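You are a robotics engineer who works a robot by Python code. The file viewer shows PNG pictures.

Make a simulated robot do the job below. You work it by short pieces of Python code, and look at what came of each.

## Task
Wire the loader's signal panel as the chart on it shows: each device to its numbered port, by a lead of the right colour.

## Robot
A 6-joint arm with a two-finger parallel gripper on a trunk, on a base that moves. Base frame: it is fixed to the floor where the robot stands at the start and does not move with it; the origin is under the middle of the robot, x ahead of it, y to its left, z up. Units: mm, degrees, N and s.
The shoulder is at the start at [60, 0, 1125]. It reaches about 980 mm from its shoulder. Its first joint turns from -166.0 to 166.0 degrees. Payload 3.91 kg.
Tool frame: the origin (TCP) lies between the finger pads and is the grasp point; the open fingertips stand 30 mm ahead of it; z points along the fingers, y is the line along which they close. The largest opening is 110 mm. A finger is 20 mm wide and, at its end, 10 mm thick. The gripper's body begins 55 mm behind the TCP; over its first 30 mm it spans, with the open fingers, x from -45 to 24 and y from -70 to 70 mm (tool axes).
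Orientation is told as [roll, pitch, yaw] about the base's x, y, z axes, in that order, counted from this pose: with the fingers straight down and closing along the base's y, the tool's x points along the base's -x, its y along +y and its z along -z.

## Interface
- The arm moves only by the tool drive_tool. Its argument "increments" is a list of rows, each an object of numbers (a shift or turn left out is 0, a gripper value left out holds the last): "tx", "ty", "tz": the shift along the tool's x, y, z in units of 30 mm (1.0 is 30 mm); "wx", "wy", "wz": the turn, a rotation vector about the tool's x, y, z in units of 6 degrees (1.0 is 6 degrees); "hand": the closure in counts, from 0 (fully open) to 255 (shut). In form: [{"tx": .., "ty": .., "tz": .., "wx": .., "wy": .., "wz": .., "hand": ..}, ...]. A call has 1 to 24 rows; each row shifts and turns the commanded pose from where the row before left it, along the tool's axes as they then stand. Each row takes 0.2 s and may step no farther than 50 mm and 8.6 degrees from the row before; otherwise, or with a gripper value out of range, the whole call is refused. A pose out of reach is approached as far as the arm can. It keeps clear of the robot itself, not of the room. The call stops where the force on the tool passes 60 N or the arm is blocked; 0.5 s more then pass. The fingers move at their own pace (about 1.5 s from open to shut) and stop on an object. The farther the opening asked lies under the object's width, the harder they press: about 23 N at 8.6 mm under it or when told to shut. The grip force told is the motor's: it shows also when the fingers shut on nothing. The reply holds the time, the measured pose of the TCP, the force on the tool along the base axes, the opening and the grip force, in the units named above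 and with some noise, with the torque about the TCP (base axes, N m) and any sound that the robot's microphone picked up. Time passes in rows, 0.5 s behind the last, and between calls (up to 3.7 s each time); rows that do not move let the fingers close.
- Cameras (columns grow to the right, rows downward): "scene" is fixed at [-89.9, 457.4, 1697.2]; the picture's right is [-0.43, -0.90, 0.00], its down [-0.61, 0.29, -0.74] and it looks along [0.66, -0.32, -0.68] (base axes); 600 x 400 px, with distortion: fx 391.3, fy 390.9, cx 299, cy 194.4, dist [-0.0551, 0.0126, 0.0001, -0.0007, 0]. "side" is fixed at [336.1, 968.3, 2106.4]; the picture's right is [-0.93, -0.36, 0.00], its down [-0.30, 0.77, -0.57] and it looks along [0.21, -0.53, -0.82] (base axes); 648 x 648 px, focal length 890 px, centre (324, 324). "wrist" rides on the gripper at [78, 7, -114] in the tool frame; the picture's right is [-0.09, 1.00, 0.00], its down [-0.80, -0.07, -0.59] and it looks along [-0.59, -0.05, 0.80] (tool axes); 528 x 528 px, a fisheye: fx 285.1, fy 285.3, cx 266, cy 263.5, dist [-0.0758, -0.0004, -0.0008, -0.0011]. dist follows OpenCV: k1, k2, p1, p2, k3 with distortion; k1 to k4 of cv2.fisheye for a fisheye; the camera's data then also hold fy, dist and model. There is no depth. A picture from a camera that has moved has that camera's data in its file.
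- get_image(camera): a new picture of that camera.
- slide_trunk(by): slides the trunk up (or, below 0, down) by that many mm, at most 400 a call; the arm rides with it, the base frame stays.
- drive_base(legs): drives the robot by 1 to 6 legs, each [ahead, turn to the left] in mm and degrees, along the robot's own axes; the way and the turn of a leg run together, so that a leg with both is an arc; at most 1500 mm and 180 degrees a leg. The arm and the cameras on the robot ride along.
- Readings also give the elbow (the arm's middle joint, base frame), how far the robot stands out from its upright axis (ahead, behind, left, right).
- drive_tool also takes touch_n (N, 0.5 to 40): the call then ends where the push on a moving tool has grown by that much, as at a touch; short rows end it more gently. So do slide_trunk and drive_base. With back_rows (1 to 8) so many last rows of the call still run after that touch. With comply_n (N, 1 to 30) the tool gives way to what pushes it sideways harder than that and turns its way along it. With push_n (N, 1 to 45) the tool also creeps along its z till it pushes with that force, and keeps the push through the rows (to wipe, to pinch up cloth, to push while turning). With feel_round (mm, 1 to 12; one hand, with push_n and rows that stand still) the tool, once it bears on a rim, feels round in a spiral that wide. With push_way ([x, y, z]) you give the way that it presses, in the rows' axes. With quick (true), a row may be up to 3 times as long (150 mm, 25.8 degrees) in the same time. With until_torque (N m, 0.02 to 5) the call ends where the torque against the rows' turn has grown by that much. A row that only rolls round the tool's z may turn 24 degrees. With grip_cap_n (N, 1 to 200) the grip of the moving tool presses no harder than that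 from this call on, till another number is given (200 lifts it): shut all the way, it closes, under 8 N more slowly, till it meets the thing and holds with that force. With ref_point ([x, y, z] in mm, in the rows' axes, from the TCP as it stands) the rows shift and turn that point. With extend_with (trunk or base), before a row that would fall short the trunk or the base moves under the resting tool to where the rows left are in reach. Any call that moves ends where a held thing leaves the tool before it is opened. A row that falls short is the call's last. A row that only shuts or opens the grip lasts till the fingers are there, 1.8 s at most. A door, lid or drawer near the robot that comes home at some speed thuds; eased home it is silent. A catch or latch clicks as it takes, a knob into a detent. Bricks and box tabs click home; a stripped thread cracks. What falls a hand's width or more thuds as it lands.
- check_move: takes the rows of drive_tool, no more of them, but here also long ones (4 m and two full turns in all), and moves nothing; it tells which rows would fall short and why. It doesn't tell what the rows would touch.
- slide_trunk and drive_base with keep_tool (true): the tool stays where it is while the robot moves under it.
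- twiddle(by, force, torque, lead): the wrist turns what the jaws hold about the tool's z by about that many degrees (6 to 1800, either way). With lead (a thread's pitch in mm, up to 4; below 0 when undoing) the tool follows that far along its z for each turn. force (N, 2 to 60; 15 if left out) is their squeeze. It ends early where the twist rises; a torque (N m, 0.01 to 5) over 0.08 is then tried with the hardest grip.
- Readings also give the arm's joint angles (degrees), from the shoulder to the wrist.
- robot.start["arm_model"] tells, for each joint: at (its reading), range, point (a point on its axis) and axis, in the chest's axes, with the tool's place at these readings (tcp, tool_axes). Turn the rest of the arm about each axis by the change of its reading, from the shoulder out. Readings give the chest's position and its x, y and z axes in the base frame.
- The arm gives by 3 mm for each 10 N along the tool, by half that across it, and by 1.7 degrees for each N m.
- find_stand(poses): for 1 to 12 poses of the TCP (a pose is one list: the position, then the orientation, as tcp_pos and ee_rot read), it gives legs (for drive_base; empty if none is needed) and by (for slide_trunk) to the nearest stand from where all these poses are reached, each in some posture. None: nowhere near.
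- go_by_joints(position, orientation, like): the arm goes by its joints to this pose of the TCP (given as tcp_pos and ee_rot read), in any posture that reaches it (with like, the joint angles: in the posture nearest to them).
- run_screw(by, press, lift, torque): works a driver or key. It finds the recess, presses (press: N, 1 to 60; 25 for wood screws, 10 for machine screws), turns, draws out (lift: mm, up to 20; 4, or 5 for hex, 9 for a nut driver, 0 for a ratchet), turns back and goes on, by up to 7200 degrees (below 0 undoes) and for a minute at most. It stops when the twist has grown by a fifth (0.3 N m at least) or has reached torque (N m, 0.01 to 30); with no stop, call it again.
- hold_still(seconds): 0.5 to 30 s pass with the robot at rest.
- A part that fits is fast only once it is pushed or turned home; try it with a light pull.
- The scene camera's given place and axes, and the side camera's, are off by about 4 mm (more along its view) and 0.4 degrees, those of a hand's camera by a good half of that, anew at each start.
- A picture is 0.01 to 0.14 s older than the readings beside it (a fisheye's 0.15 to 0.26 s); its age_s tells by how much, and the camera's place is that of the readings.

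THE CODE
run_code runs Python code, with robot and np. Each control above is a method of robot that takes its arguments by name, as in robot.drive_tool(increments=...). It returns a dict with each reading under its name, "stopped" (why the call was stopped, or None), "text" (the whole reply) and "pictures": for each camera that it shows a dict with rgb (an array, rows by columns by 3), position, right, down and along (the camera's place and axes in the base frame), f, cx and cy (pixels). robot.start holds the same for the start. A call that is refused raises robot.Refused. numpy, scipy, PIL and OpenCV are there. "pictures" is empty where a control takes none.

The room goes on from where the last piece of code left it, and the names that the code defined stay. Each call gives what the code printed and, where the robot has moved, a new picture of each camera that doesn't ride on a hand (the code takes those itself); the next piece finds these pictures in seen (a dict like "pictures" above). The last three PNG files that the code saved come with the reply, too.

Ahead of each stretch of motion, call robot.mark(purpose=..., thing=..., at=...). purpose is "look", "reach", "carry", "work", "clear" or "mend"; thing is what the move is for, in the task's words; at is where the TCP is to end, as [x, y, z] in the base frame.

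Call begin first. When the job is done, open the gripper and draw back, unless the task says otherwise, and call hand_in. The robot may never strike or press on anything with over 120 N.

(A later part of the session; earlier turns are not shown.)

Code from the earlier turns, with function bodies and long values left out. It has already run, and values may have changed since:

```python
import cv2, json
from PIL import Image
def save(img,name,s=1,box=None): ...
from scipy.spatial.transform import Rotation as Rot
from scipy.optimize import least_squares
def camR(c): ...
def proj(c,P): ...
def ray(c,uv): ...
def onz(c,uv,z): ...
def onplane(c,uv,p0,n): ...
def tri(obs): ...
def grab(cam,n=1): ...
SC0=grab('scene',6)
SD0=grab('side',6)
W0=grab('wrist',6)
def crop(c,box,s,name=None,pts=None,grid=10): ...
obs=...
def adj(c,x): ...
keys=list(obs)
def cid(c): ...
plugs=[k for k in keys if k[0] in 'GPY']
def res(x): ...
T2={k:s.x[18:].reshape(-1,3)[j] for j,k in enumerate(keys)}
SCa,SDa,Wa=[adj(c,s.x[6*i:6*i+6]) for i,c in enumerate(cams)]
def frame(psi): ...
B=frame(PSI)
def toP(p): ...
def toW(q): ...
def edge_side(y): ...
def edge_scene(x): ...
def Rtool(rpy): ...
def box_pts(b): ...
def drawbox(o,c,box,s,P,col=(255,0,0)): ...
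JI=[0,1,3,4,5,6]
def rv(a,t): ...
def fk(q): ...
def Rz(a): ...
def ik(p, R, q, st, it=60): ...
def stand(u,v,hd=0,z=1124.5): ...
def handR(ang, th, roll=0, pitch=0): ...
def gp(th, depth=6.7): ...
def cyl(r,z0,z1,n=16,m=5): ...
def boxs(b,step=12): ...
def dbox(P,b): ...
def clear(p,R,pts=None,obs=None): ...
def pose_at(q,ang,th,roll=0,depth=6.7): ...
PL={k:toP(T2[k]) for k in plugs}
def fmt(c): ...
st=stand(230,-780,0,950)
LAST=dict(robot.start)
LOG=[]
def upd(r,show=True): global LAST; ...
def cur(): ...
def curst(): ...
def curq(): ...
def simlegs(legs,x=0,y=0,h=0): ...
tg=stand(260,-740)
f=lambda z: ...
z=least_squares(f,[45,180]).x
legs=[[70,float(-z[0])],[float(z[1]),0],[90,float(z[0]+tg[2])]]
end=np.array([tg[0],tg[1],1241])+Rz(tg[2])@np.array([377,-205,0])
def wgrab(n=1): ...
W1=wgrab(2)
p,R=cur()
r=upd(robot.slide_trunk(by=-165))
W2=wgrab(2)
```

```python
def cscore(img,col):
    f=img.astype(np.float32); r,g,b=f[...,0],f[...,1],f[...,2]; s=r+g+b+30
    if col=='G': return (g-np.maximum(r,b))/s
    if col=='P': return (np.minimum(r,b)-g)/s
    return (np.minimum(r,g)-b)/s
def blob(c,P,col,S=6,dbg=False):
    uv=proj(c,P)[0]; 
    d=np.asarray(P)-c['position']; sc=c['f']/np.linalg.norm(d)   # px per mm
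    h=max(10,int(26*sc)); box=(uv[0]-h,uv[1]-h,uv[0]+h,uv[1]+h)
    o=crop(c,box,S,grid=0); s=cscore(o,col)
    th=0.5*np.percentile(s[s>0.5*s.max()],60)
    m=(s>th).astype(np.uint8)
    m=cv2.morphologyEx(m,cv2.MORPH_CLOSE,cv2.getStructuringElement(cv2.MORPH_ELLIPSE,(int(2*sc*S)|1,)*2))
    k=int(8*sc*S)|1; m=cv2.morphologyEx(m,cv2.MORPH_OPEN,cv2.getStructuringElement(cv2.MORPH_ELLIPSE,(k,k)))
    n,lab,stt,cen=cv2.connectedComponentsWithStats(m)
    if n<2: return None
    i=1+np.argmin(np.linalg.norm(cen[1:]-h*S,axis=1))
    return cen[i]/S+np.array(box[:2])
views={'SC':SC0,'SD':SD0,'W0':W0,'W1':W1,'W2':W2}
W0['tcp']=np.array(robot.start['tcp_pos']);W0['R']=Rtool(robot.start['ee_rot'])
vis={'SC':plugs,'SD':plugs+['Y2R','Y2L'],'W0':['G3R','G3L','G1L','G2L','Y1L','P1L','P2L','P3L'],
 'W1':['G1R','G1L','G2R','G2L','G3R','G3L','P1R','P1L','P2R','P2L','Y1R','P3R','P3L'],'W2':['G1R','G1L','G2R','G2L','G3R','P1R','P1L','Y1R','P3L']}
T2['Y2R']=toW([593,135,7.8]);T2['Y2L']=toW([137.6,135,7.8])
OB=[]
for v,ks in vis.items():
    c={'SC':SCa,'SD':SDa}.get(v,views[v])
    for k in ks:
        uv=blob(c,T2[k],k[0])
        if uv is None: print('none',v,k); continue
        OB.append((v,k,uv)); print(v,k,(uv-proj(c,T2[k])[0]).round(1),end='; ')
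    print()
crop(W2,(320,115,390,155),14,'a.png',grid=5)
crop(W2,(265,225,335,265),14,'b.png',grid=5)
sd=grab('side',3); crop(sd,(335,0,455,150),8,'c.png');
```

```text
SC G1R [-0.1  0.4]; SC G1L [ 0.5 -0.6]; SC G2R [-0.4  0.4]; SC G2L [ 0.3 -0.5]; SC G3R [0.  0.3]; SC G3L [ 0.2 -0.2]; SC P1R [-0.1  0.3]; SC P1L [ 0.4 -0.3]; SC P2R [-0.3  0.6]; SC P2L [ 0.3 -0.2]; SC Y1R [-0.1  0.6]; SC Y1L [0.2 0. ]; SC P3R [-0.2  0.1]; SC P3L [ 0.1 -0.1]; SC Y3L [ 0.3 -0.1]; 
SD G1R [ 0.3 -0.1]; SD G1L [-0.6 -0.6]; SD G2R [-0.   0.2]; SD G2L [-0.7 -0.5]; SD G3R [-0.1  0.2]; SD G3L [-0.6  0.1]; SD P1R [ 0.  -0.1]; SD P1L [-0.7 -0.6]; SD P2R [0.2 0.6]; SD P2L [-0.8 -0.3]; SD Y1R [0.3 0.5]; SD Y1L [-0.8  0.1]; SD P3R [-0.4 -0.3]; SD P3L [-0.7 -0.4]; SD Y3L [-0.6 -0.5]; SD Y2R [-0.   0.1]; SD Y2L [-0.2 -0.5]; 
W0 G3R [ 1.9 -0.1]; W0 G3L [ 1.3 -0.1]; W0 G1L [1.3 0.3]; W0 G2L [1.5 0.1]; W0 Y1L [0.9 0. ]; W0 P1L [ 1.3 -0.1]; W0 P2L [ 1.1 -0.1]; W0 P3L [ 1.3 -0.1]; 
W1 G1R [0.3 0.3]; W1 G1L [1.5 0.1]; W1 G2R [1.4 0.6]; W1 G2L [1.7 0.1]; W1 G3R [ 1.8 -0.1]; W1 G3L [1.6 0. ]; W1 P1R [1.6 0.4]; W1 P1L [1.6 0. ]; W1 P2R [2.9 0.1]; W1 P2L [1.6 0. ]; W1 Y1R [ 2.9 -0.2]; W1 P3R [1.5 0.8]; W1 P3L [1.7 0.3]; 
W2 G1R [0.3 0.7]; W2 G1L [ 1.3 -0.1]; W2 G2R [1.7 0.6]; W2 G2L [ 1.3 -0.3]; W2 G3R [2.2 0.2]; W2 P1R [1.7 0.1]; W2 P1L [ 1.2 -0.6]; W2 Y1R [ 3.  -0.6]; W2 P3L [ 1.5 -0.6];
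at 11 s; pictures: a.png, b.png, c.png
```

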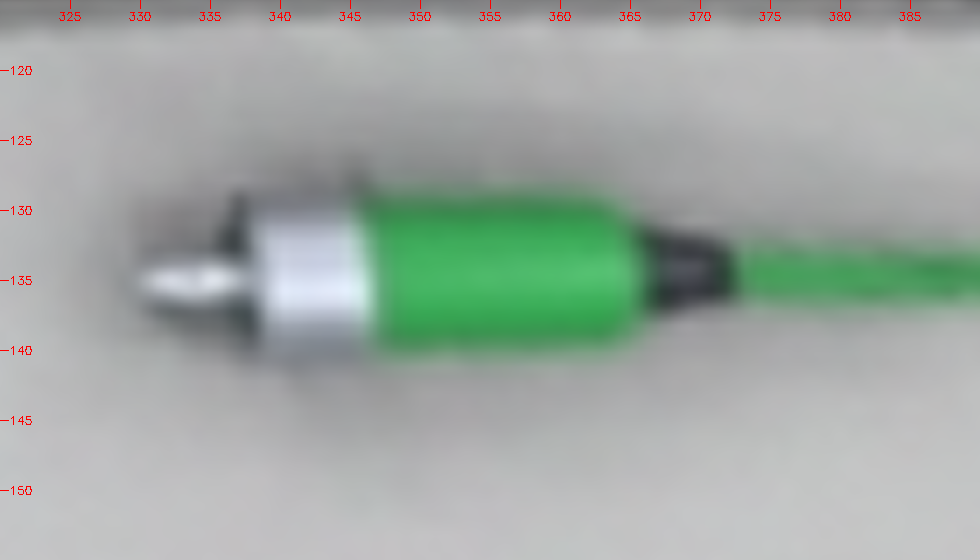

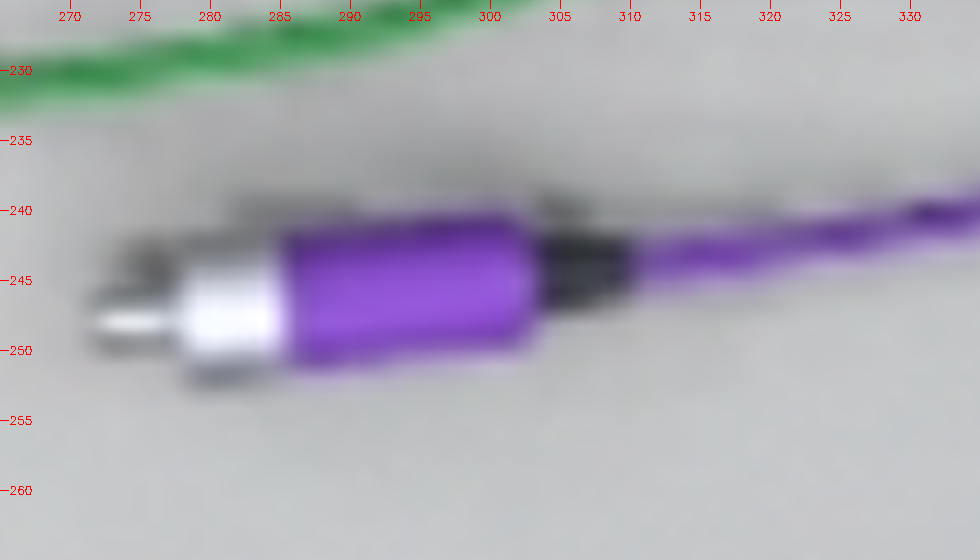

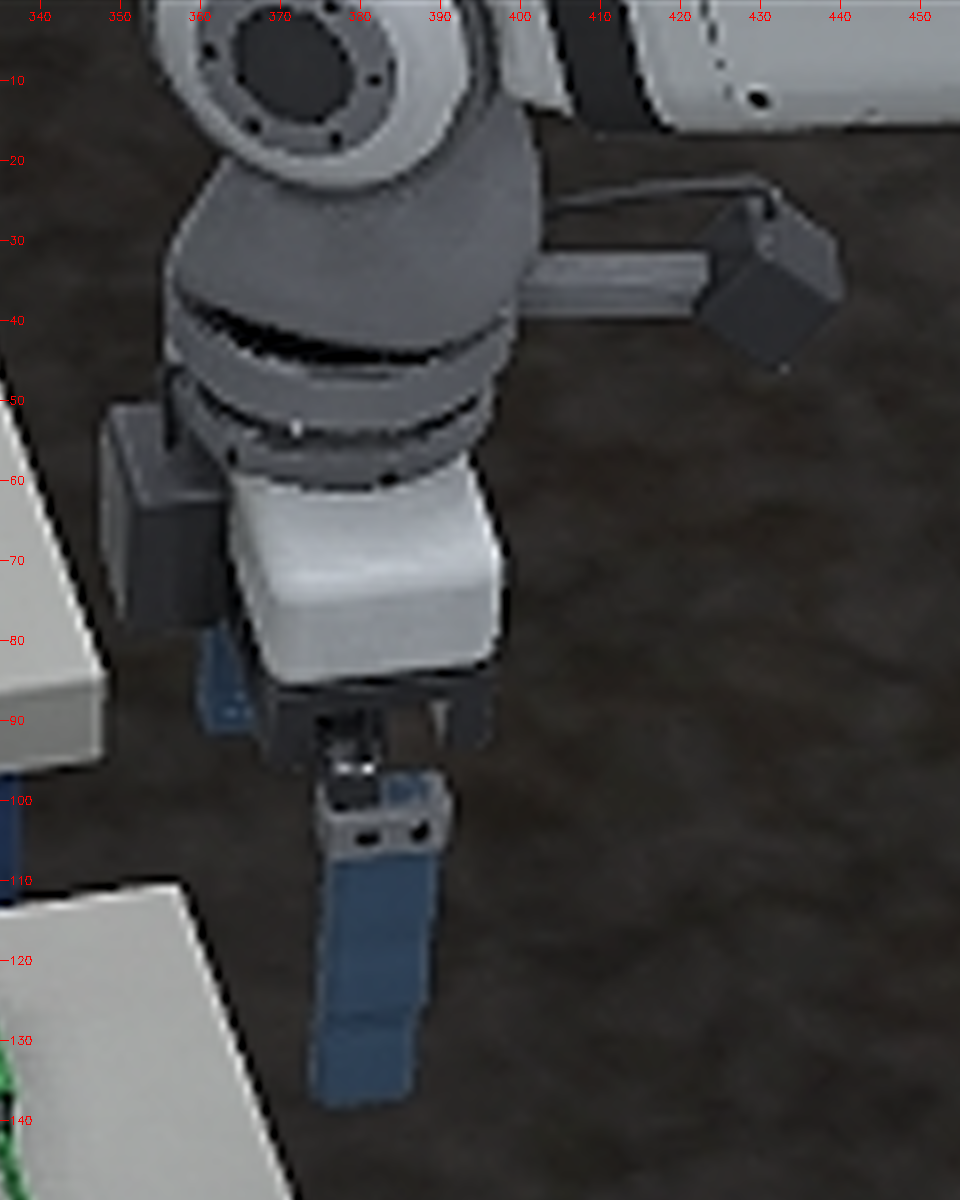

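```python
def adjw(c,x):
    # mount error in the camera's own axes
    c=dict(c); R=camR(c); c['position']=np.asarray(c['position'])+R@x[:3]
    c['right'],c['down'],c['along']=(R@Rot.from_rotvec(np.radians(x[3:6])).as_matrix()).T; return c
def spot(c,uv,r=3,S=8):
    # darkest spot centre near uv
    box=(uv[0]-r,uv[1]-r,uv[0]+r,uv[1]+r); o=crop(c,box,S,grid=0).astype(np.float32).mean(2)
    return o
MAN=[('SC',k,uv) for k in keys if k not in plugs and k!='tabFR' for c,uv in obs[k] if c is SC0]+[('SD',k,uv) for k in keys if k not in plugs and k!='tabFR' for c,uv in obs[k] if c is SD0]+[('W0',k,uv) for k in keys if k not in plugs and k!='tabFR' for c,uv in obs[k] if c is W0]
def BA(OBS_,views):
    ks=sorted({k for v,k,uv in OBS_}); pl=[i for i,k in enumerate(ks) if k[0] in 'GPY']
    byv={v:([ks.index(k) for vv,k,uv in OBS_ if vv==v],np.array([uv for vv,k,uv in OBS_ if vv==v])) for v in views}
    def res(x):
        P=x[18:].reshape(-1,3); r=[]
        for v,(ii,uv) in byv.items():
            if not ii: continue
            c=adj(views[v],x[:6]) if v=='SC' else adj(views[v],x[6:12]) if v=='SD' else adjw(views[v],x[12:18])
            r.append(((proj(c,P[ii])-uv)/0.35).ravel())
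        for i,(sp,sr) in enumerate([(4,.4),(4,.4),(2.5,.25)]):
            r+=[x[6*i:6*i+3]/sp,x[6*i+3:6*i+6]/sr]
        z=P[pl,2]; r.append((z-z.mean())/0.2)
        return np.concatenate(r)
    x0=np.r_[np.zeros(18),np.array([T2[k] for k in ks]).ravel()]
    s=least_squares(res,x0,loss='soft_l1'); cov=np.linalg.inv(s.jac.T@s.jac)
    return s,ks,cov
s,ks,cov=BA(OB+MAN,views)
print(s.cost,len(s.fun)); print(s.x[:18].reshape(3,6)); print(np.sqrt(np.diag(cov))[:18].reshape(3,6))
T3={k:s.x[18:].reshape(-1,3)[j] for j,k in enumerate(ks)}
for k in ks: print(k,toP(T3[k]))
XW=s.x[12:18].copy(); XSC=s.x[:6].copy(); XSD=s.x[6:12].copy()
Wc=adjw(W2,XW)
tips=np.array([[x,y,30] for x in(-10,10) for y in(-55.1,55.1)]+[[10,y,z] for y in(-55.1,55.1) for z in (0,-20)])
off=np.array([77.9,6.9,-114.1]); t=W2['position']-W2['R']@off
a=crop(W2,(130,200,200,290),8,None,proj(Wc,t+tips@W2['R'].T)); b=crop(W2,(350,190,420,280),8,None,proj(Wc,t+tips@W2['R'].T))
Image.fromarray(np.hstack([a,b])).save('a.png')
```

```text
15.405347185809926 215
[[-3.14  4.94  3.1   0.11 -0.12  0.17]
 [-7.33  1.73  0.41 -0.25  0.02  0.04]
 [-2.18 -0.77  0.85  0.04 -0.24  0.03]]
[[2.63 2.68 3.2  0.11 0.15 0.17]
 [4.38 2.53 3.09 0.09 0.16 0.17]
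 [1.97 2.09 2.17 0.09 0.12 0.14]]
G1L [ 185.8  -347.95    6.68]
G1R [ 643.05 -340.32    6.61]
G2L [ 127.16 -272.31    6.64]
G2R [ 583.61 -263.66    6.61]
G3L [ -70.96 -388.52    6.64]
G3R [ 384.87 -386.82    6.62]
P1L [  15.55 -235.18    6.62]
P1R [ 471.96 -239.82    6.62]
P2L [-106.34 -205.18    6.62]
P2R [ 349.36 -202.07    6.64]
P3L [ 72.03 -46.42   6.58]
P3R [527.57 -20.7    6.64]
Y1L [-180.53 -300.68    6.61]
Y1R [ 274.79 -297.35    6.65]
Y2L [137.47 135.17   6.63]
Y2R [593.89 136.54   6.63]
Y3L [-110.99  108.45    6.62]
botFL [-39.22   2.67   0.83]
chartTL [ -7.41  17.2  426.  ]
chartTR [412.32  18.61 425.06]
d1 [ -1.52   1.68 163.85]
d2 [ 50.41   1.85 163.97]
d3 [102.55   2.21 163.63]
d4 [154.63   2.27 163.74]
s1 [-1.31  0.83 72.41]
s2 [50.72  1.64 71.38]
s3 [102.43   1.44  71.73]
s4 [154.26   1.14  72.51]
topBL [-40.85  85.64 223.14]
topFL [-39.57  -1.21 221.53]
topFR [446.42   0.27 224.51]
at 11 s; pictures: a.png
```

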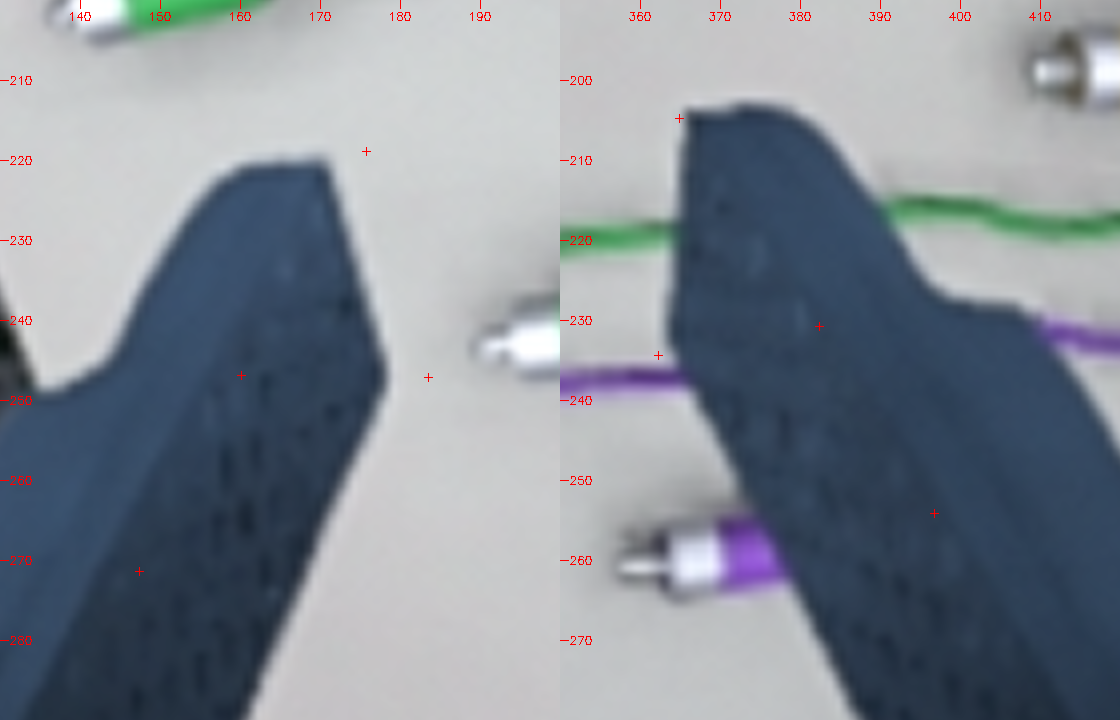

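```python
def lerp(A,Bb,t):
    return (A[0]+(Bb[0]-A[0])*t, A[1]@Rot.from_rotvec(Rot.from_matrix(A[1].T@Bb[1]).as_rotvec()*t).as_matrix())
def dense(wps,blend=60):
    out=[wps[0]]; n=len(wps); prev=wps[0]
    bl=blend if isinstance(blend,(list,tuple)) else [blend]*(n-2)
    for i in range(1,n):
        if i<n-1:
            l0=np.linalg.norm(wps[i][0]-wps[i-1][0]); l1=np.linalg.norm(wps[i+1][0]-wps[i][0])
            f0=min(0.5 if i>1 else 0.8,bl[i-1]/max(l0,1e-6)); f1=min(0.5 if i<n-2 else 0.8,bl[i-1]/max(l1,1e-6))
            a=lerp(wps[i],wps[i-1],f0); b=lerp(wps[i],wps[i+1],f1)
            out+=[lerp(prev,a,t) for t in np.linspace(0,1,30)[1:]]
            out+=[lerp(lerp(a,wps[i],t),lerp(wps[i],b,t),t) for t in np.linspace(0,1,30)[1:]]
            prev=b
        else: out+=[lerp(prev,wps[i],t) for t in np.linspace(0,1,30)[1:]]
    return out
def path(wps,v=42,w=7.8,blend=60,ein=2.0,eout=2.5,start=None):
    D=dense([start or cur()]+list(wps),blend)
    e=[0]
    for a,b in zip(D[:-1],D[1:]):
        e.append(e[-1]+1e-9+max(np.linalg.norm(b[0]-a[0])/v,np.degrees(Rot.from_matrix(a[1].T@b[1]).magnitude())/w))
    e=np.array(e); L=e[-1]; n=1
    while True:
        k=np.arange(n); sp=np.minimum(1,np.minimum((k+1)/(ein+.5),(n-k-.3)/(eout+.5)))
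        if sp.sum()>=L: break
        n+=1
    ss=np.cumsum(sp)/sp.sum()*L; out=[]
    for s_ in ss:
        i=min(np.searchsorted(e,s_),len(e)-1); i=max(i,1); out.append(lerp(D[i-1],D[i],min(1,(s_-e[i-1])/(e[i]-e[i-1]))))
    return out
def cnt(wd): return float(np.clip(round(255*(1-wd/110.)),0,255))
def rows(poses,hand=None,start=None):
    p,R=start or cur(); out=[]
    for i,(p2,R2) in enumerate(poses):
        t=R.T@(p2-p)/30; w=np.degrees(Rot.from_matrix(R.T@R2).as_rotvec())/6
        row=dict(zip(('tx','ty','tz','wx','wy','wz'),[round(float(x),5) for x in np.r_[t,w]]))
        if isinstance(hand,dict):
            if i in hand: row['hand']=hand[i]
        elif hand is not None: row['hand']=hand
        out.append(row); p,R=p2,R2
    return out
def check(poses,obs=None,verbose=True):
    q=curq(); st=curst(); worst={}; qs=[]; em=0; low=1e9
    for p,R in poses:
        q,e,pts=ik(p,R,q,st); qs.append(q); em=max(em,e)
        for k,v in clear(p,R,pts,obs).items(): worst[k]=min(worst.get(k,1e9),v)
    qs=np.array(qs)
    if verbose: print('n',len(poses),'ikerr',round(em,1),'qmin',qs.min(0).round(),'qmax',qs.max(0).round(),'dq',np.abs(np.diff(np.vstack([curq(),qs]),axis=0)).max().round(1),fmt(worst))
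    return em,worst
GOAL=None
def run(poses,hand=None,purpose=None,thing=None,start=None,**kw):
    global GOAL
    if purpose: robot.mark(purpose=purpose,thing=thing,at=[round(float(x),1) for x in poses[-1][0]])
    rs=rows(poses,hand,start); GOAL=poses[-1]
    for i in range(0,len(rs),24):
        r=upd(robot.drive_tool(increments=rs[i:i+24],**kw))
        if r['stopped']: break
    p,R=cur(); print('    err(uvz)',(p-GOAL[0])@B,np.degrees(Rot.from_matrix(R@GOAL[1].T).as_rotvec())@B)
    return r
RP=6.6
PL={k:toP(T3[k]) for k in ks if k[0] in 'GPY'}
def up(P,h): return (P[0]+np.array([0,0,h]),P[1])
G=pose_at(PL['P3R'],93,10,0,5.6)
H=up(G,45)
ps=path([up(H,60),H],blend=90); check(ps)
print(robot.check_move(increments=rows(ps))['text'])
```

```text
n 16 ikerr 0.0 qmin [  21.   -2.   38.    0.   71. -118.] qmax [ 32.  56. 110.   9.  91. -35.] dq 9.5 {}
every row is in reach
at 11 s; pictures: scene, side
```

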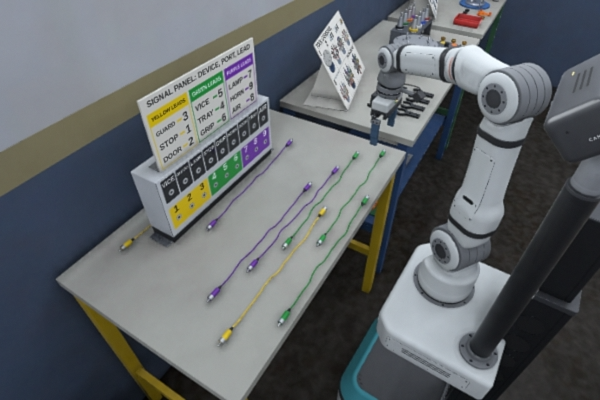

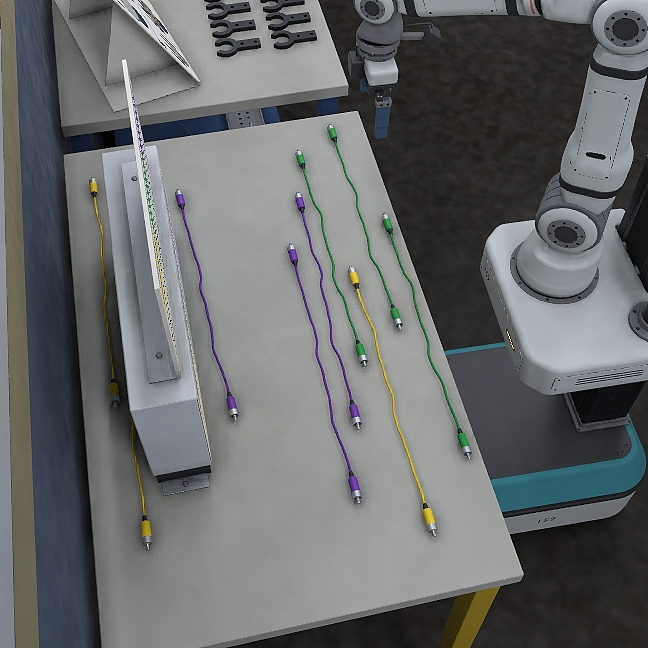

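```python
r=run(ps,hand=cnt(30),purpose='reach',thing='purple lead by the panel')
W3=wgrab(2); Wc=adjw(W3,XW)
print((W3['position']-W3['tcp'])@W3['R'])
crop(W3,(0,0,528,400),2.4,'a.png',proj(Wc,[T3['P3R'],T3['P3L']]),grid=20);
```

```text
stop: None | P [530.49 -20.27  76.8 ] rot [0.0, -9.9, 127.0] F(uvz) [-0.55 -0.11  0.8 ] w 30.2 0.1 q [21.4, 56.4, 0.0, 40.7, 8.7, 87.6, -117.9]
    ["joints allow a turn about the tool's z of: [290.0, -50.0]"]
    err(uvz) [-1.61  0.19 -0.52] [ 0.01 -0.1   0.38]
[  78.14    6.   -113.73]
at 14 s; pictures: scene, side, a.png
```

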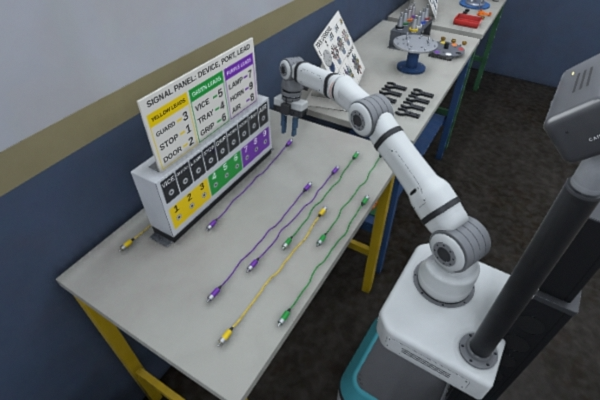

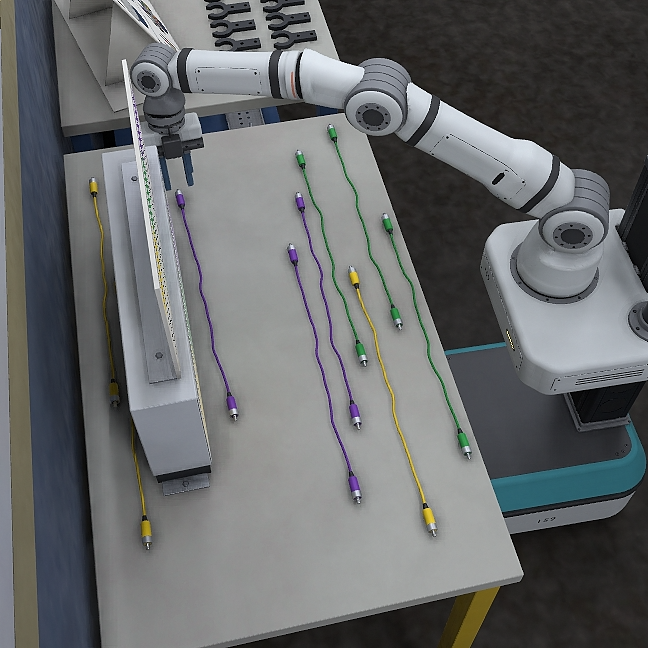

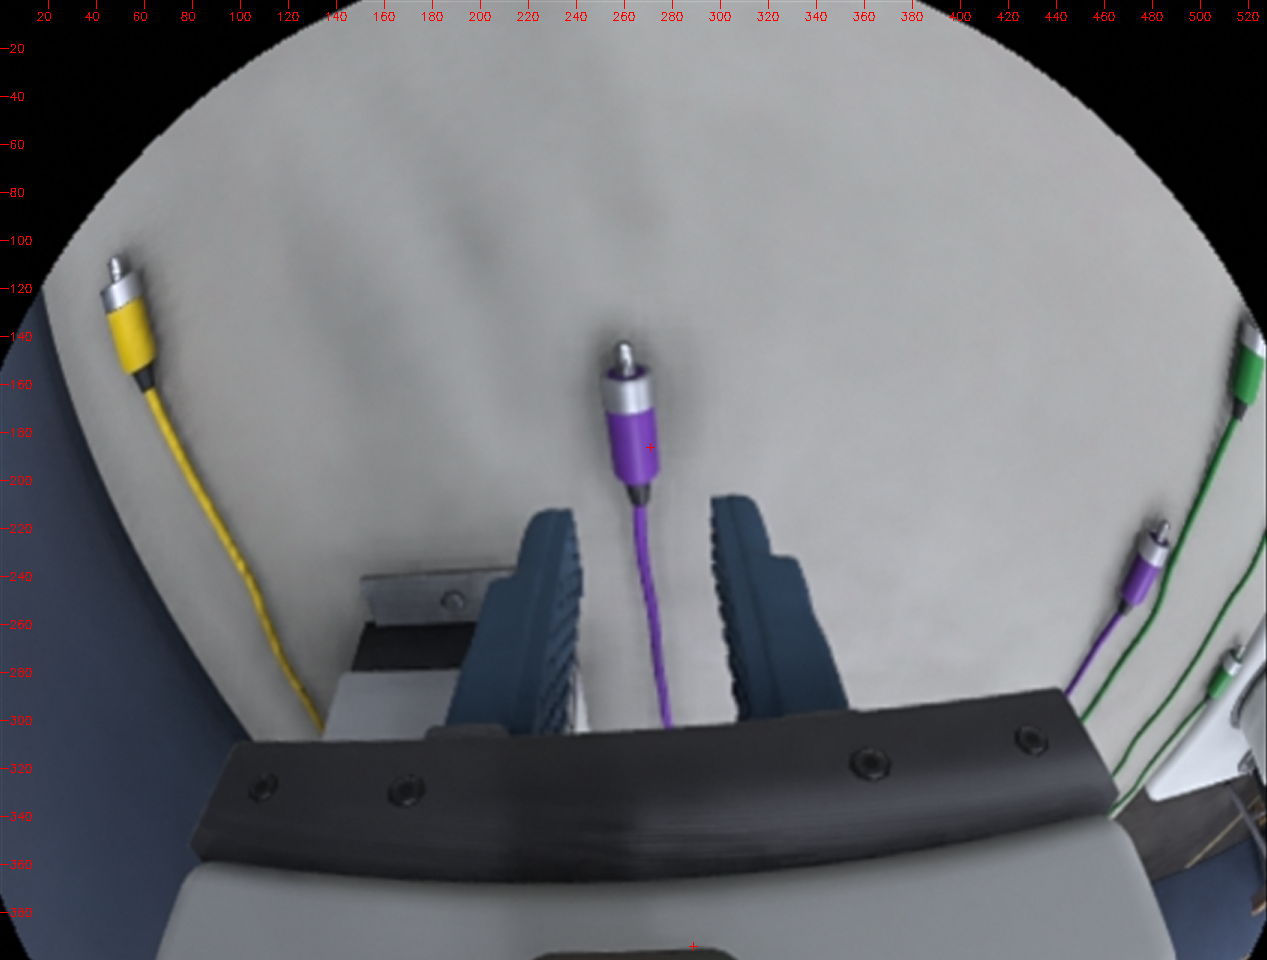

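```python
views['W3']=W3
for k,uv0 in dict(P3R=(263.5,185),Y2R=(55,140),P1R=(475,242)).items():
    P=onz(Wc,uv0,869.1); uv=blob(Wc,P,k[0]); print(k,uv); OB.append(('W3',k,uv))
crop(W3,(215,135,325,255),10,'a.png',grid=5)
OFF=np.array([77.9,6.7,-113.9])
RCT=np.mean([W['R'].T@camR(W) for W in (W0,W1,W2,W3)],0); u_,s_,vt_=np.linalg.svd(RCT); RCT=u_@vt_
def toolcam(x=None):
    c=dict(W3); c['position']=OFF.copy(); c['right'],c['down'],c['along']=RCT.T
    return adjw(c,XW if x is None else x)
FING=[((10,-55.1),(171,219.8)),((-10,-55.1),(178.3,247.5)),((10,55.1),(365.7,203.5)),((-10,55.1),(363.3,232.5)),((10,-15.1),(237.9,212)),((10,15.1),(296.3,207))]
def BA(OBS_,views,extra=None):
    ks=sorted({k for v,k,uv in OBS_}); pl=[i for i,k in enumerate(ks) if k[0] in 'GPY']
    byv={v:([ks.index(k) for vv,k,uv in OBS_ if vv==v],np.array([uv for vv,k,uv in OBS_ if vv==v])) for v in views}
    def res(x):
        P=x[21:].reshape(-1,3); r=[]
        for v,(ii,uv) in byv.items():
            if not ii: continue
            c=adj(views[v],x[:6]) if v=='SC' else adj(views[v],x[6:12]) if v=='SD' else adjw(views[v],x[12:18])
            r.append(((proj(c,P[ii])-uv)/(0.35 if v in('SC','SD','W0','W1') else 0.6)).ravel())
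        for i,(sp,sr) in enumerate([(4,.4),(4,.4),(2.5,.25)]):
            r+=[x[6*i:6*i+3]/sp,x[6*i+3:6*i+6]/sr]
        tc=toolcam(x[12:18])
        F=np.array([[a[0]+np.sign(a[0])*x[18],a[1]+np.sign(a[1])*x[19],30+x[20]] for a,b in FING]); r.append(((proj(tc,F)-np.array([b for a,b in FING]))/0.6).ravel()); r.append(x[18:21]/1.0)
        z=P[pl,2]; r.append((z-z.mean())/0.2)
        if extra: r.append(extra(x,dict(zip(ks,P))))
        return np.concatenate(r)
    x0=np.r_[np.zeros(21),np.array([T2[k] for k in ks]).ravel()]
    s=least_squares(res,x0,loss='soft_l1'); cov=np.linalg.inv(s.jac.T@s.jac)
    return s,ks,cov
s,ks,cov=BA(OB+MAN,views)
print(s.cost,len(s.fun)); print(s.x[:18].reshape(3,6),s.x[18:21]); print(np.sqrt(np.diag(cov))[:21])
T3={k:s.x[21:].reshape(-1,3)[j] for j,k in enumerate(ks)}
for k in ks: print(k,toP(T3[k]),end=' ')
XW=s.x[12:18].copy(); XSC=s.x[:6].copy(); XSD=s.x[6:12].copy()
for v,k,uv in OB:
    if v[0]=='W': print(v,k,(uv-proj(adjw(views[v],XW),T3[k])[0]).round(1),end='; ')
print(proj(toolcam(),[[a[0],a[1],30] for a,b in FING])-np.array([b for a,b in FING]))
```

```text
P3R [264.32 186.91]
Y2R [ 55.24 140.55]
P1R [474.09 242.37]
22.617020749880446 236
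[[-2.78  4.02  1.77  0.17 -0.1   0.3 ]
 [-7.05  1.77 -0.57 -0.2   0.07  0.13]
 [-0.57 -0.62  3.41  0.01 -0.18 -0.09]] [-0.45  0.9  -0.33]
[2.27 2.39 2.64 0.1  0.14 0.11 3.95 2.27 2.66 0.09 0.13 0.11 0.25 0.69 1.17 0.08 0.07 0.09 0.28 0.28 1.01]
G1L [ 184.92 -346.49    5.1 ] G1R [ 641.36 -338.13    5.03] G2L [ 126.11 -270.94    5.08] G2R [ 581.87 -261.5     5.03] G3L [ -71.59 -387.55    5.06] G3R [ 383.71 -385.04    5.06] P1L [  14.52 -234.03    5.06] P1R [ 470.21 -237.67    5.02] P2L [-107.33 -204.31    5.04] P2R [ 347.8  -200.4     5.06] P3L [ 70.5  -45.23   5.03] P3R [525.24 -18.29   5.07] Y1L [-181.33 -299.89    5.03] Y1R [ 273.51 -295.74    5.08] Y2L [135.68 136.43   5.05] Y2R [592.   138.21   5.  ] Y3L [-112.59  109.37    5.05] botFL [-40.71   3.68  -0.64] chartTL [ -8.38  18.36 424.33] chartTR [411.03  20.43 423.14] d1 [ -2.86   2.79 162.15] d2 [ 49.04   3.04 162.29] d3 [101.13   3.46 161.98] d4 [153.16   3.6  162.11] s1 [-2.67  2.07 70.65] s2 [49.33  2.96 69.65] s3 [101.01   2.84  70.02] s4 [152.8    2.62  70.83] topBL [-42.23  86.68 221.61] topFL [-40.76  -0.15 219.96] topFR [444.77   2.11 222.76] W0 G3R [0.  0.1]; W0 G3L [-0.2  0.2]; W0 G1L [0.  0.1]; W0 G2L [0. 0.]; W0 Y1L [-0.5  0.3]; W0 P1L [-0.1 -0. ]; W0 P2L [-0.3  0. ]; W0 P3L [-0.2 -0.1]; W1 G1R [-0.3  0. ]; W1 G1L [0.4 0. ]; W1 G2R [-0.1  0.1]; W1 G2L [ 0.4 -0. ]; W1 G3R [ 0.  -0.1]; W1 G3L [0.3 0. ]; W1 P1R [-0.  0.]; W1 P1L [0.3 0. ]; W1 P2R [ 0.1 -0. ]; W1 P2L [ 0.2 -0.1]; W1 Y1R [0.3 0. ]; W1 P3R [-0.1 -0.1]; W1 P3L [0.1 0. ]; W2 G1R [-0.1  0.3]; W2 G1L [ 0.1 -0.2]; W2 G2R [-0.1 -0.1]; W2 G2L [-0.  -0.5]; W2 G3R [0.  0.1]; W2 P1R [-0.1 -0.3]; W2 P1L [-0.1 -0.6]; W2 Y1R [ 0.  -0.4]; W2 P3L [-0.  -0.8]; W3 P3R [-0.4  0.2]; W3 Y2R [ 0.2 -0.2]; W3 P1R [-2.4 -0.1]; [[ 1.08 -1.63]
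 [ 1.78 -0.7 ]
 [-1.55 -0.22]
 [-1.7   1.  ]
 [ 1.55 -1.43]
 [-1.82 -0.74]]
at 14 s; pictures: a.png
```

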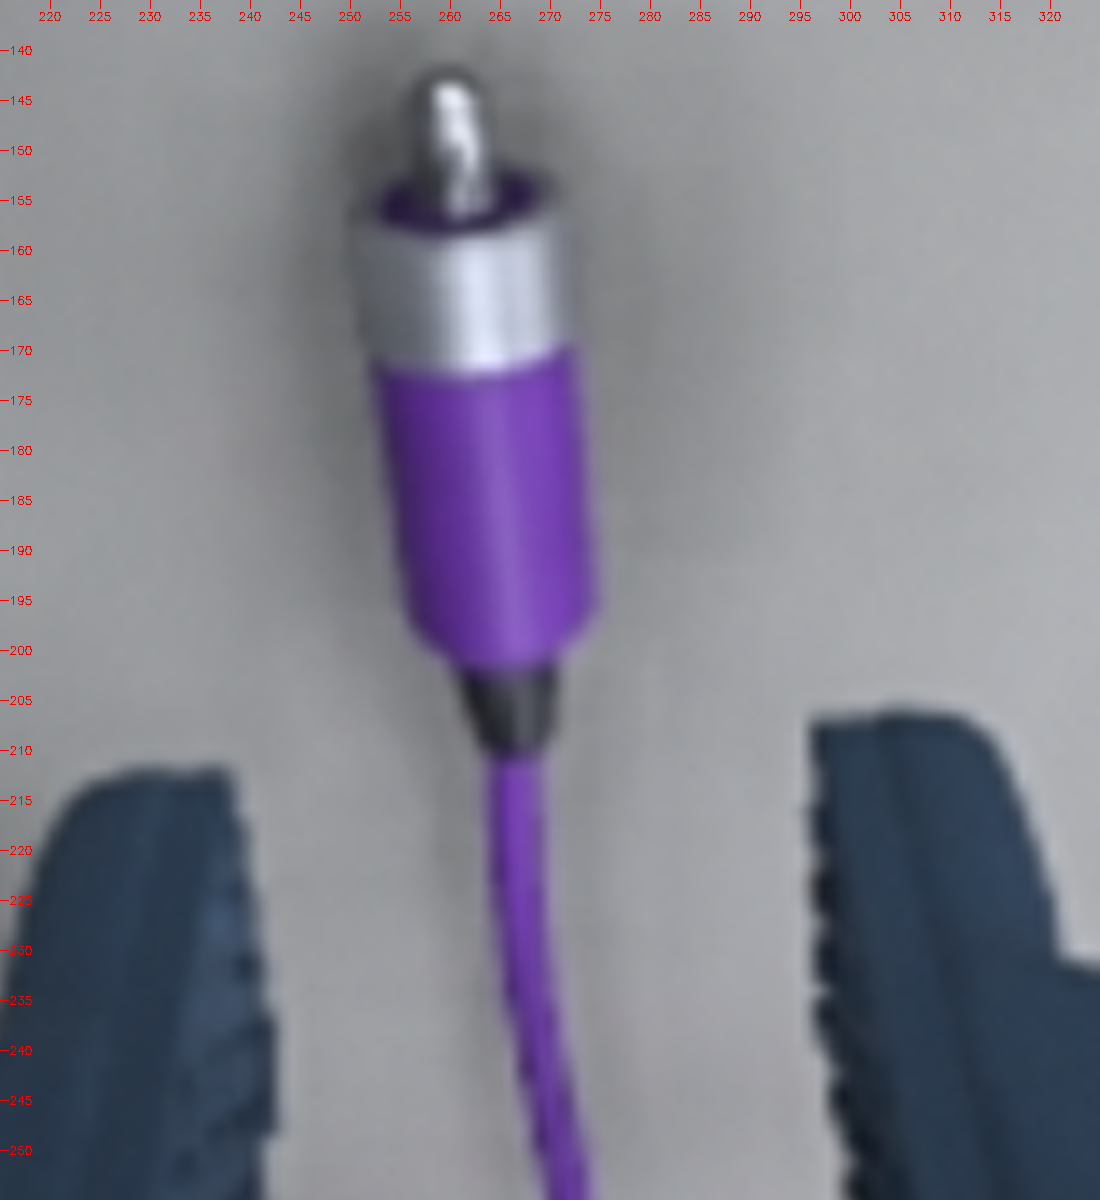

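```python
from scipy.spatial import ConvexHull
ZT=-2.0; RP=7.0
PARTS={'body':[(-12.3,5.3),(-10.5,7.0),(12,7.0)],'band':[(12,7.2),(22,7.2)],'pin':[(22,2.3),(30,2.3),(31.5,1.5),(32.2,.3)],'boot':[(-21.5,2.8),(-12.3,4.2)]}
def rings(c,d,prof,n=28):
    a=np.cross(d,[0.01,0.02,1.]); a/=np.linalg.norm(a); b=np.cross(d,a); t=np.linspace(0,2*np.pi,n,endpoint=False)
    return np.vstack([c+d*s_+r_*(np.outer(np.cos(t),a)+np.outer(np.sin(t),b)) for s_,r_ in prof])
def hull(cam,c,d,prof):
    uv=proj(cam,rings(c,d,prof)); return uv,ConvexHull(uv)
def sdf(cam,c,d,prof,X):
    uv,h=hull(cam,c,d,prof); return (X@h.equations[:,:2].T+h.equations[:,2]).max(1)
def soft(x,s=0.55): return 1/(1+np.exp(np.clip(x/s,-30,30)))
def plugmask(cam,c,d,X,gr=0):
    m=soft(sdf(cam,c,d,PARTS['body'],X)-gr)
    behind=(np.asarray(cam['position'])-c)@d
    if behind<-12: m=m*(1-soft(sdf(cam,c,d,PARTS['boot'],X)))
    if behind>12: m=m*(1-soft(sdf(cam,c,d,PARTS['band'],X)))
    return m
def fitplug(cam,col,fun,x0,prior=None,iters=2):
    S=cscore(cam['rgb'],col); x=np.r_[x0,0.]
    for it in range(iters):
        c,d=fun(x[:-1]); uv,h=hull(cam,c,d,PARTS['body'])
        lo=np.maximum(uv.min(0)-7,0).astype(int); hi=np.minimum(uv.max(0)+8,S.shape[::-1]).astype(int)
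        X=np.array(np.meshgrid(np.arange(lo[0],hi[0]),np.arange(lo[1],hi[1]))).reshape(2,-1).T.astype(float)
        sd=sdf(cam,c,d,PARTS['body'],X); cab=sdf(cam,c,d,[(-60,4.5),(-18,3.5)],X)
        X=X[(sd<(6 if it==0 else 3.5))&(cab>0)]
        y=S[X[:,1].astype(int),X[:,0].astype(int)]; top=np.percentile(y[y>0.5*y.max()],40); y=np.clip((y/top-.15)/.7,0,1)
        def res(z):
            c,d=fun(z[:-1]); r=plugmask(cam,c,d,X,z[-1])-y
            return np.r_[r,z[-1]*1.0,prior(z[:-1]) if prior else []]
        s=least_squares(res,x,loss='soft_l1',f_scale=.3,diff_step=None,x_scale=1.0); x=s.x
    return x[:-1],np.sqrt(np.mean(s.fun**2)),x[-1]
def dirP(ang,pitch=0):
    a=np.radians(ang); p=np.radians(pitch); return B@np.array([-np.sin(a)*np.cos(p),np.cos(a)*np.cos(p),np.sin(p)])
def overlay(cam,c,d,s=8,h=50,name=None,pts=None):
    m=proj(cam,c+5*d)[0]; box=np.array([m[0]-h,m[1]-h,m[0]+h,m[1]+h]).round(); o=crop(cam,box,s,None,pts)
    for k,prof in PARTS.items():
        uv,hh=hull(cam,c,d,prof); cv2.polylines(o,[np.int32((uv[hh.vertices]-box[:2])*s*16)],True,(255,60,0),1,cv2.LINE_AA,4)
    if name: Image.fromarray(o).save(name)
    return o
def lying(cam,col,q,ang,name=None,s=8,h=45):
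    P=toW([q[0],q[1],ZT+RP]); uv=blob(cam,P,col); q=toP(onz(cam,uv,P[2]))
    fun=lambda x:(toW([x[0],x[1],ZT+RP]),dirP(x[2]))
    x,e,g=fitplug(cam,col,fun,[q[0],q[1],ang],iters=3)
    if name: overlay(cam,*fun(x),s,h,name)
    print('plug',x,'rms',round(e,3),'grow',round(g,2)); return x
Wc=adjw(W3,XW)
x=lying(Wc,'P',toP(T3['P3R']),-87,'a.png')
y=lying(Wc,'Y',toP(T3['Y2R']),-90,'b.png')
```

```text
plug [527.85 -17.82 -87.08] rms 0.076 grow -0.69
plug [593.1  138.1  -90.01] rms 0.074 grow -0.24
at 14 s; pictures: a.png, b.png
```

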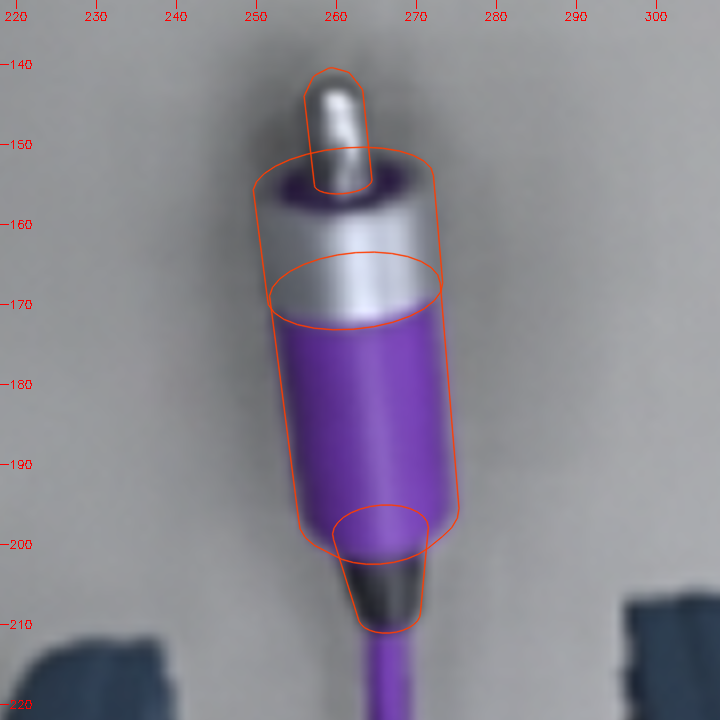

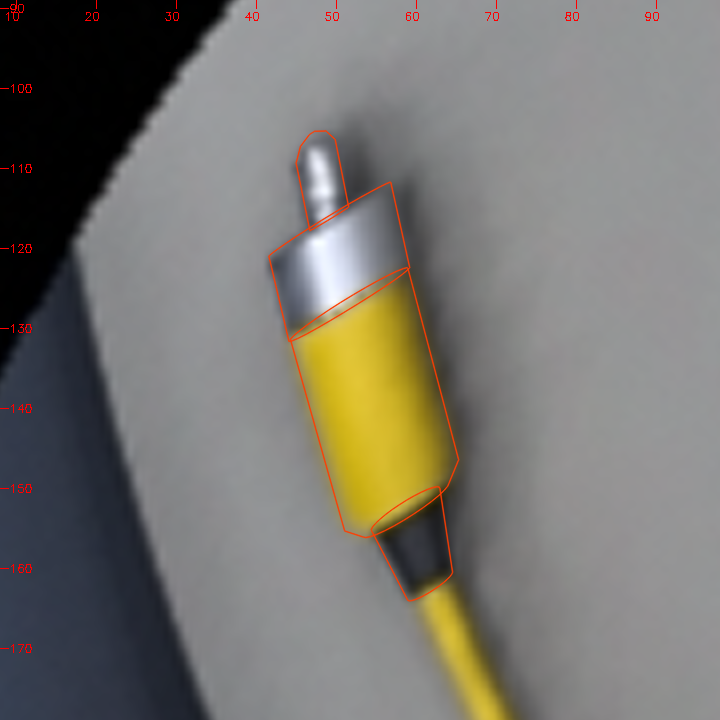

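```python
def campose(W): 
    R=camR(W)@RCT.T; return np.asarray(W['position'])-R@OFF,R
CP=None
def cur():
    if CP is not None and CP[0] is LAST: return CP[1]
    return np.array(LAST['tcp_pos'],float),Rtool(LAST['ee_rot'])
def look(n=1):
    global CP
    W=grab('wrist',n); W['tcp']=np.array(LAST['tcp_pos'],float); W['R']=Rtool(LAST['ee_rot'])
    CP=(LAST,campose(W)); WL.append(W); return adjw(W,XW)
WL=[]
CP=(LAST,campose(W3))
G=pose_at([x[0],x[1],ZT+RP],x[2]+180,10,0,7.0)   # corner just on the table
ps=path([up(G,5)],v=16); check(ps)
r=run(ps,purpose='reach',thing='purple lead by the panel')
Wc=look(); print('cam err',(cur()[0]-GOAL[0])@B)
def corner(P): return toP(P[0]+P[1]@np.array([10,0,30.]))[2]
print('corner z',corner(cur()))
S0=cur(); ps=[up(S0,-1.0*i) for i in range(1,9)]
r=run(ps,purpose='reach',thing='purple lead by the panel',touch_n=1.5); print(r['text'])
Wc=look(); print('corner z',corner(cur()))
overlay(Wc,toW([x[0],x[1],ZT+RP]),dirP(x[2]),8,60,'a.png');
```

```text
n 5 ikerr 0.0 qmin [  21.   57.   41.    9.   82. -118.] qmax [  21.   58.   45.    9.   87. -118.] dq 1.7 {}
stop: None | P [532.62 -19.77  33.2 ] rot [-0.2, -10.1, 126.9] F(uvz) [ 0.03 -0.86  0.4 ] w 30.2 0.1 q [21.7, 57.4, 0.0, 45.5, 9.2, 81.7, -119.1]
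    ["joints allow a turn about the tool's z of: [290.0, -50.0]"]
    err(uvz) [ 0.5  -2.17 -1.08] [0.19 0.11 0.33]
cam err [ 1.36 -2.03 -1.72]
corner z 1.2766927305408444
stop: stopped in row 8: the force on the tool changed by as much as was asked; the commanded pose now lies on the row's line, as far along as the tool got | P [532.59 -18.19  27.2 ] rot [-0.2, -10.2, 126.7] F(uvz) [-1.08 -0.36  1.  ] w 30.3 0.2 q [21.7, 57.9, 0.0, 45.2, 9.2, 81.6, -119.1]
    ["joints allow a turn about the tool's z of: [290.0, -50.0]", "stopped in row 8: the force on the tool changed by as much as was asked; the commanded pose now lies on the row's line, as far along as the tool got"]
    err(uvz) [-0.9   1.44  2.64] [-0.06  0.15 -0.18]
t: 17.8
tcp_pos: [1003.8, -12.1, 889.7]
ee_rot: [-0.2, -10.2, 126.7]
ft_force: [-0.9, 0.7, 1.0]
wrist_torque: [-0.01, 0.04, -0.02]
width: 30.3
gripper_force: 0.2
joint angles: [21.7, 57.9, 0.0, 45.2, 9.2, 81.6, -119.1]
elbow: [659.9, -103.5, 1141.6]
joints allow a turn about the tool's z of: [290.0, -50.0]
trunk travel left (down, up): [-385.0, 225.0]
robot x, y, heading: [255.9, -192.9, 30.9]
stands out: [793.0, 260.0, 263.0, 356.0]
chest position: [256.1, -193.1, 959.9]
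chest axes: [[0.8564, 0.5163, -0.0001], [-0.5163, 0.8564, 0.0], [0.0001, 0.0001, 1.0]]
stopped in row 8: the force on the tool changed by as much as was asked; the commanded pose now lies on the row's line, as far along as the tool got
corner z -3.154511307853113
at 18 s; pictures: scene, side, a.png
```

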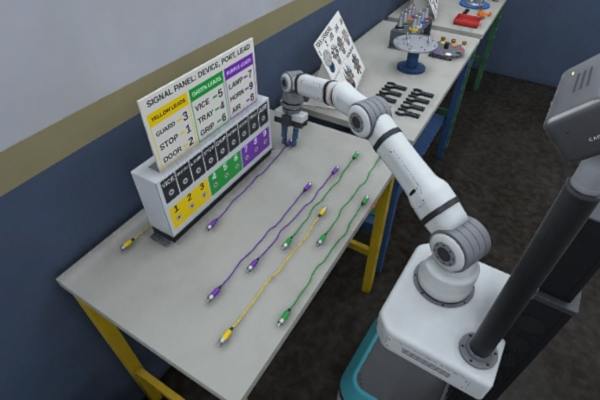

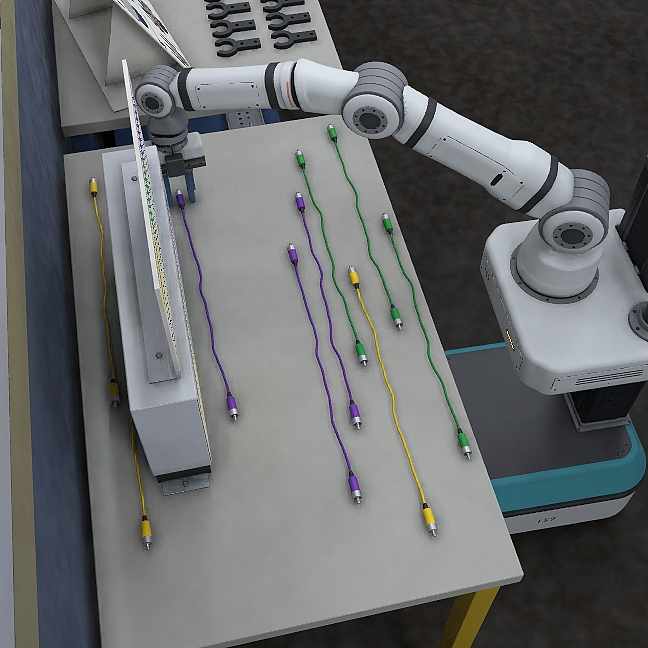

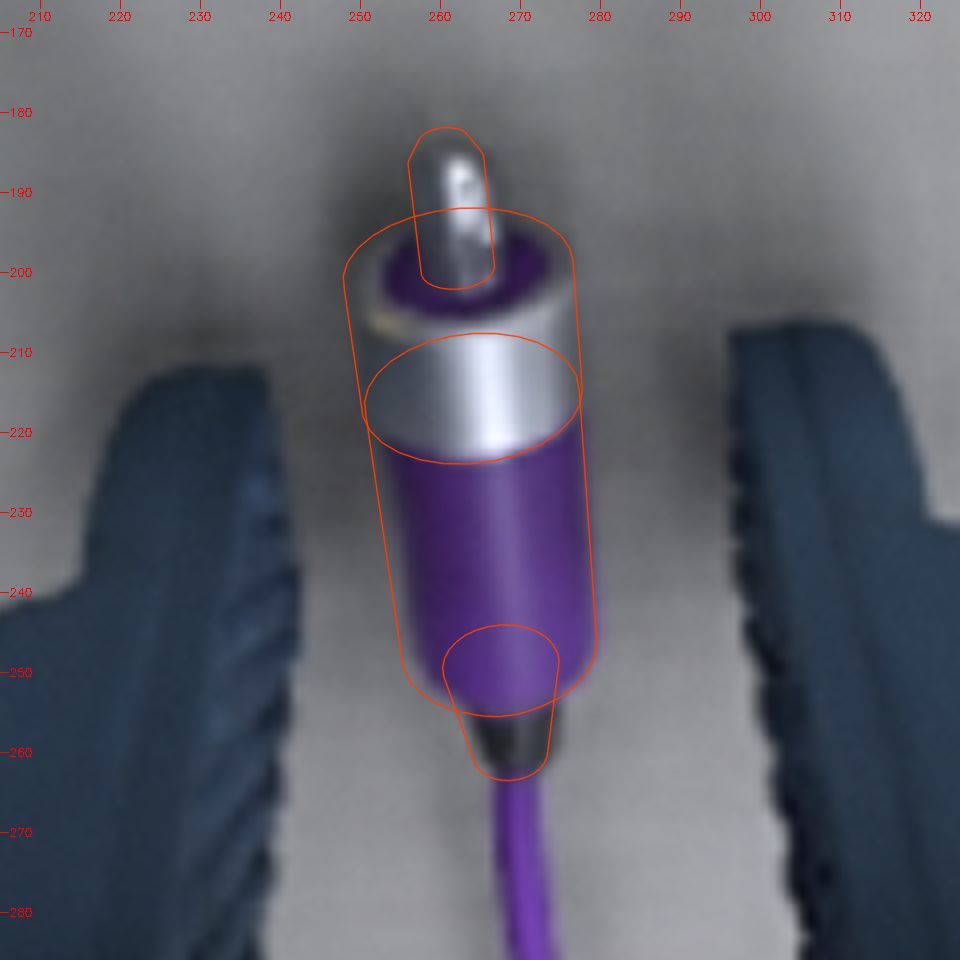

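```python
ZT=-2.8
def close(lift=0,thing=None):
    p,R=cur(); rs=[]
    if lift:
        t=R.T@np.array([0,0,lift])/30; rs.append(dict(tx=float(t[0]),ty=float(t[1]),tz=float(t[2]),hand=255))
    rs.append(dict(hand=255))
    return upd(robot.drive_tool(increments=rs))
r=close(0.8)
Wc=look(); print('corner z',corner(cur()))
crop(Wc,(205,170,325,290),8,'a.png');
zc=toP(cur()[0])[2]
def pz(u,v,h,ang,th,roll=0): return pose_at([u,v,ZT+RP+h],ang,th,roll,6.2)
E=pz(655,-225,0.3,73,10)
ps=path([pz(529,-30,60,92,10),pz(535,-225,90,70,10),up(E,35),E],v=36,blend=[40,80,30],eout=3.5); check(ps)
print(toP(E[0]),zc)
```

```text
stop: None | P [533.03 -17.52  29.  ] rot [-0.2, -10.2, 126.7] F(uvz) [-0.58  0.03 -0.4 ] w 12.7 23.4 q [21.7, 57.9, 0.0, 45.0, 9.2, 81.7, -119.1]
    ["joints allow a turn about the tool's z of: [290.0, -50.0]"]
corner z -2.2350212218747174
n 14 ikerr 0.0 qmin [  21.   26.   45.    9.   64. -121.] qmax [  41.   57.   90.   10.   84. -111.] dq 10.3 {}
[ 659.23 -226.29   29.58] 29.048902886595783
at 19 s; pictures: scene, side, a.png
```

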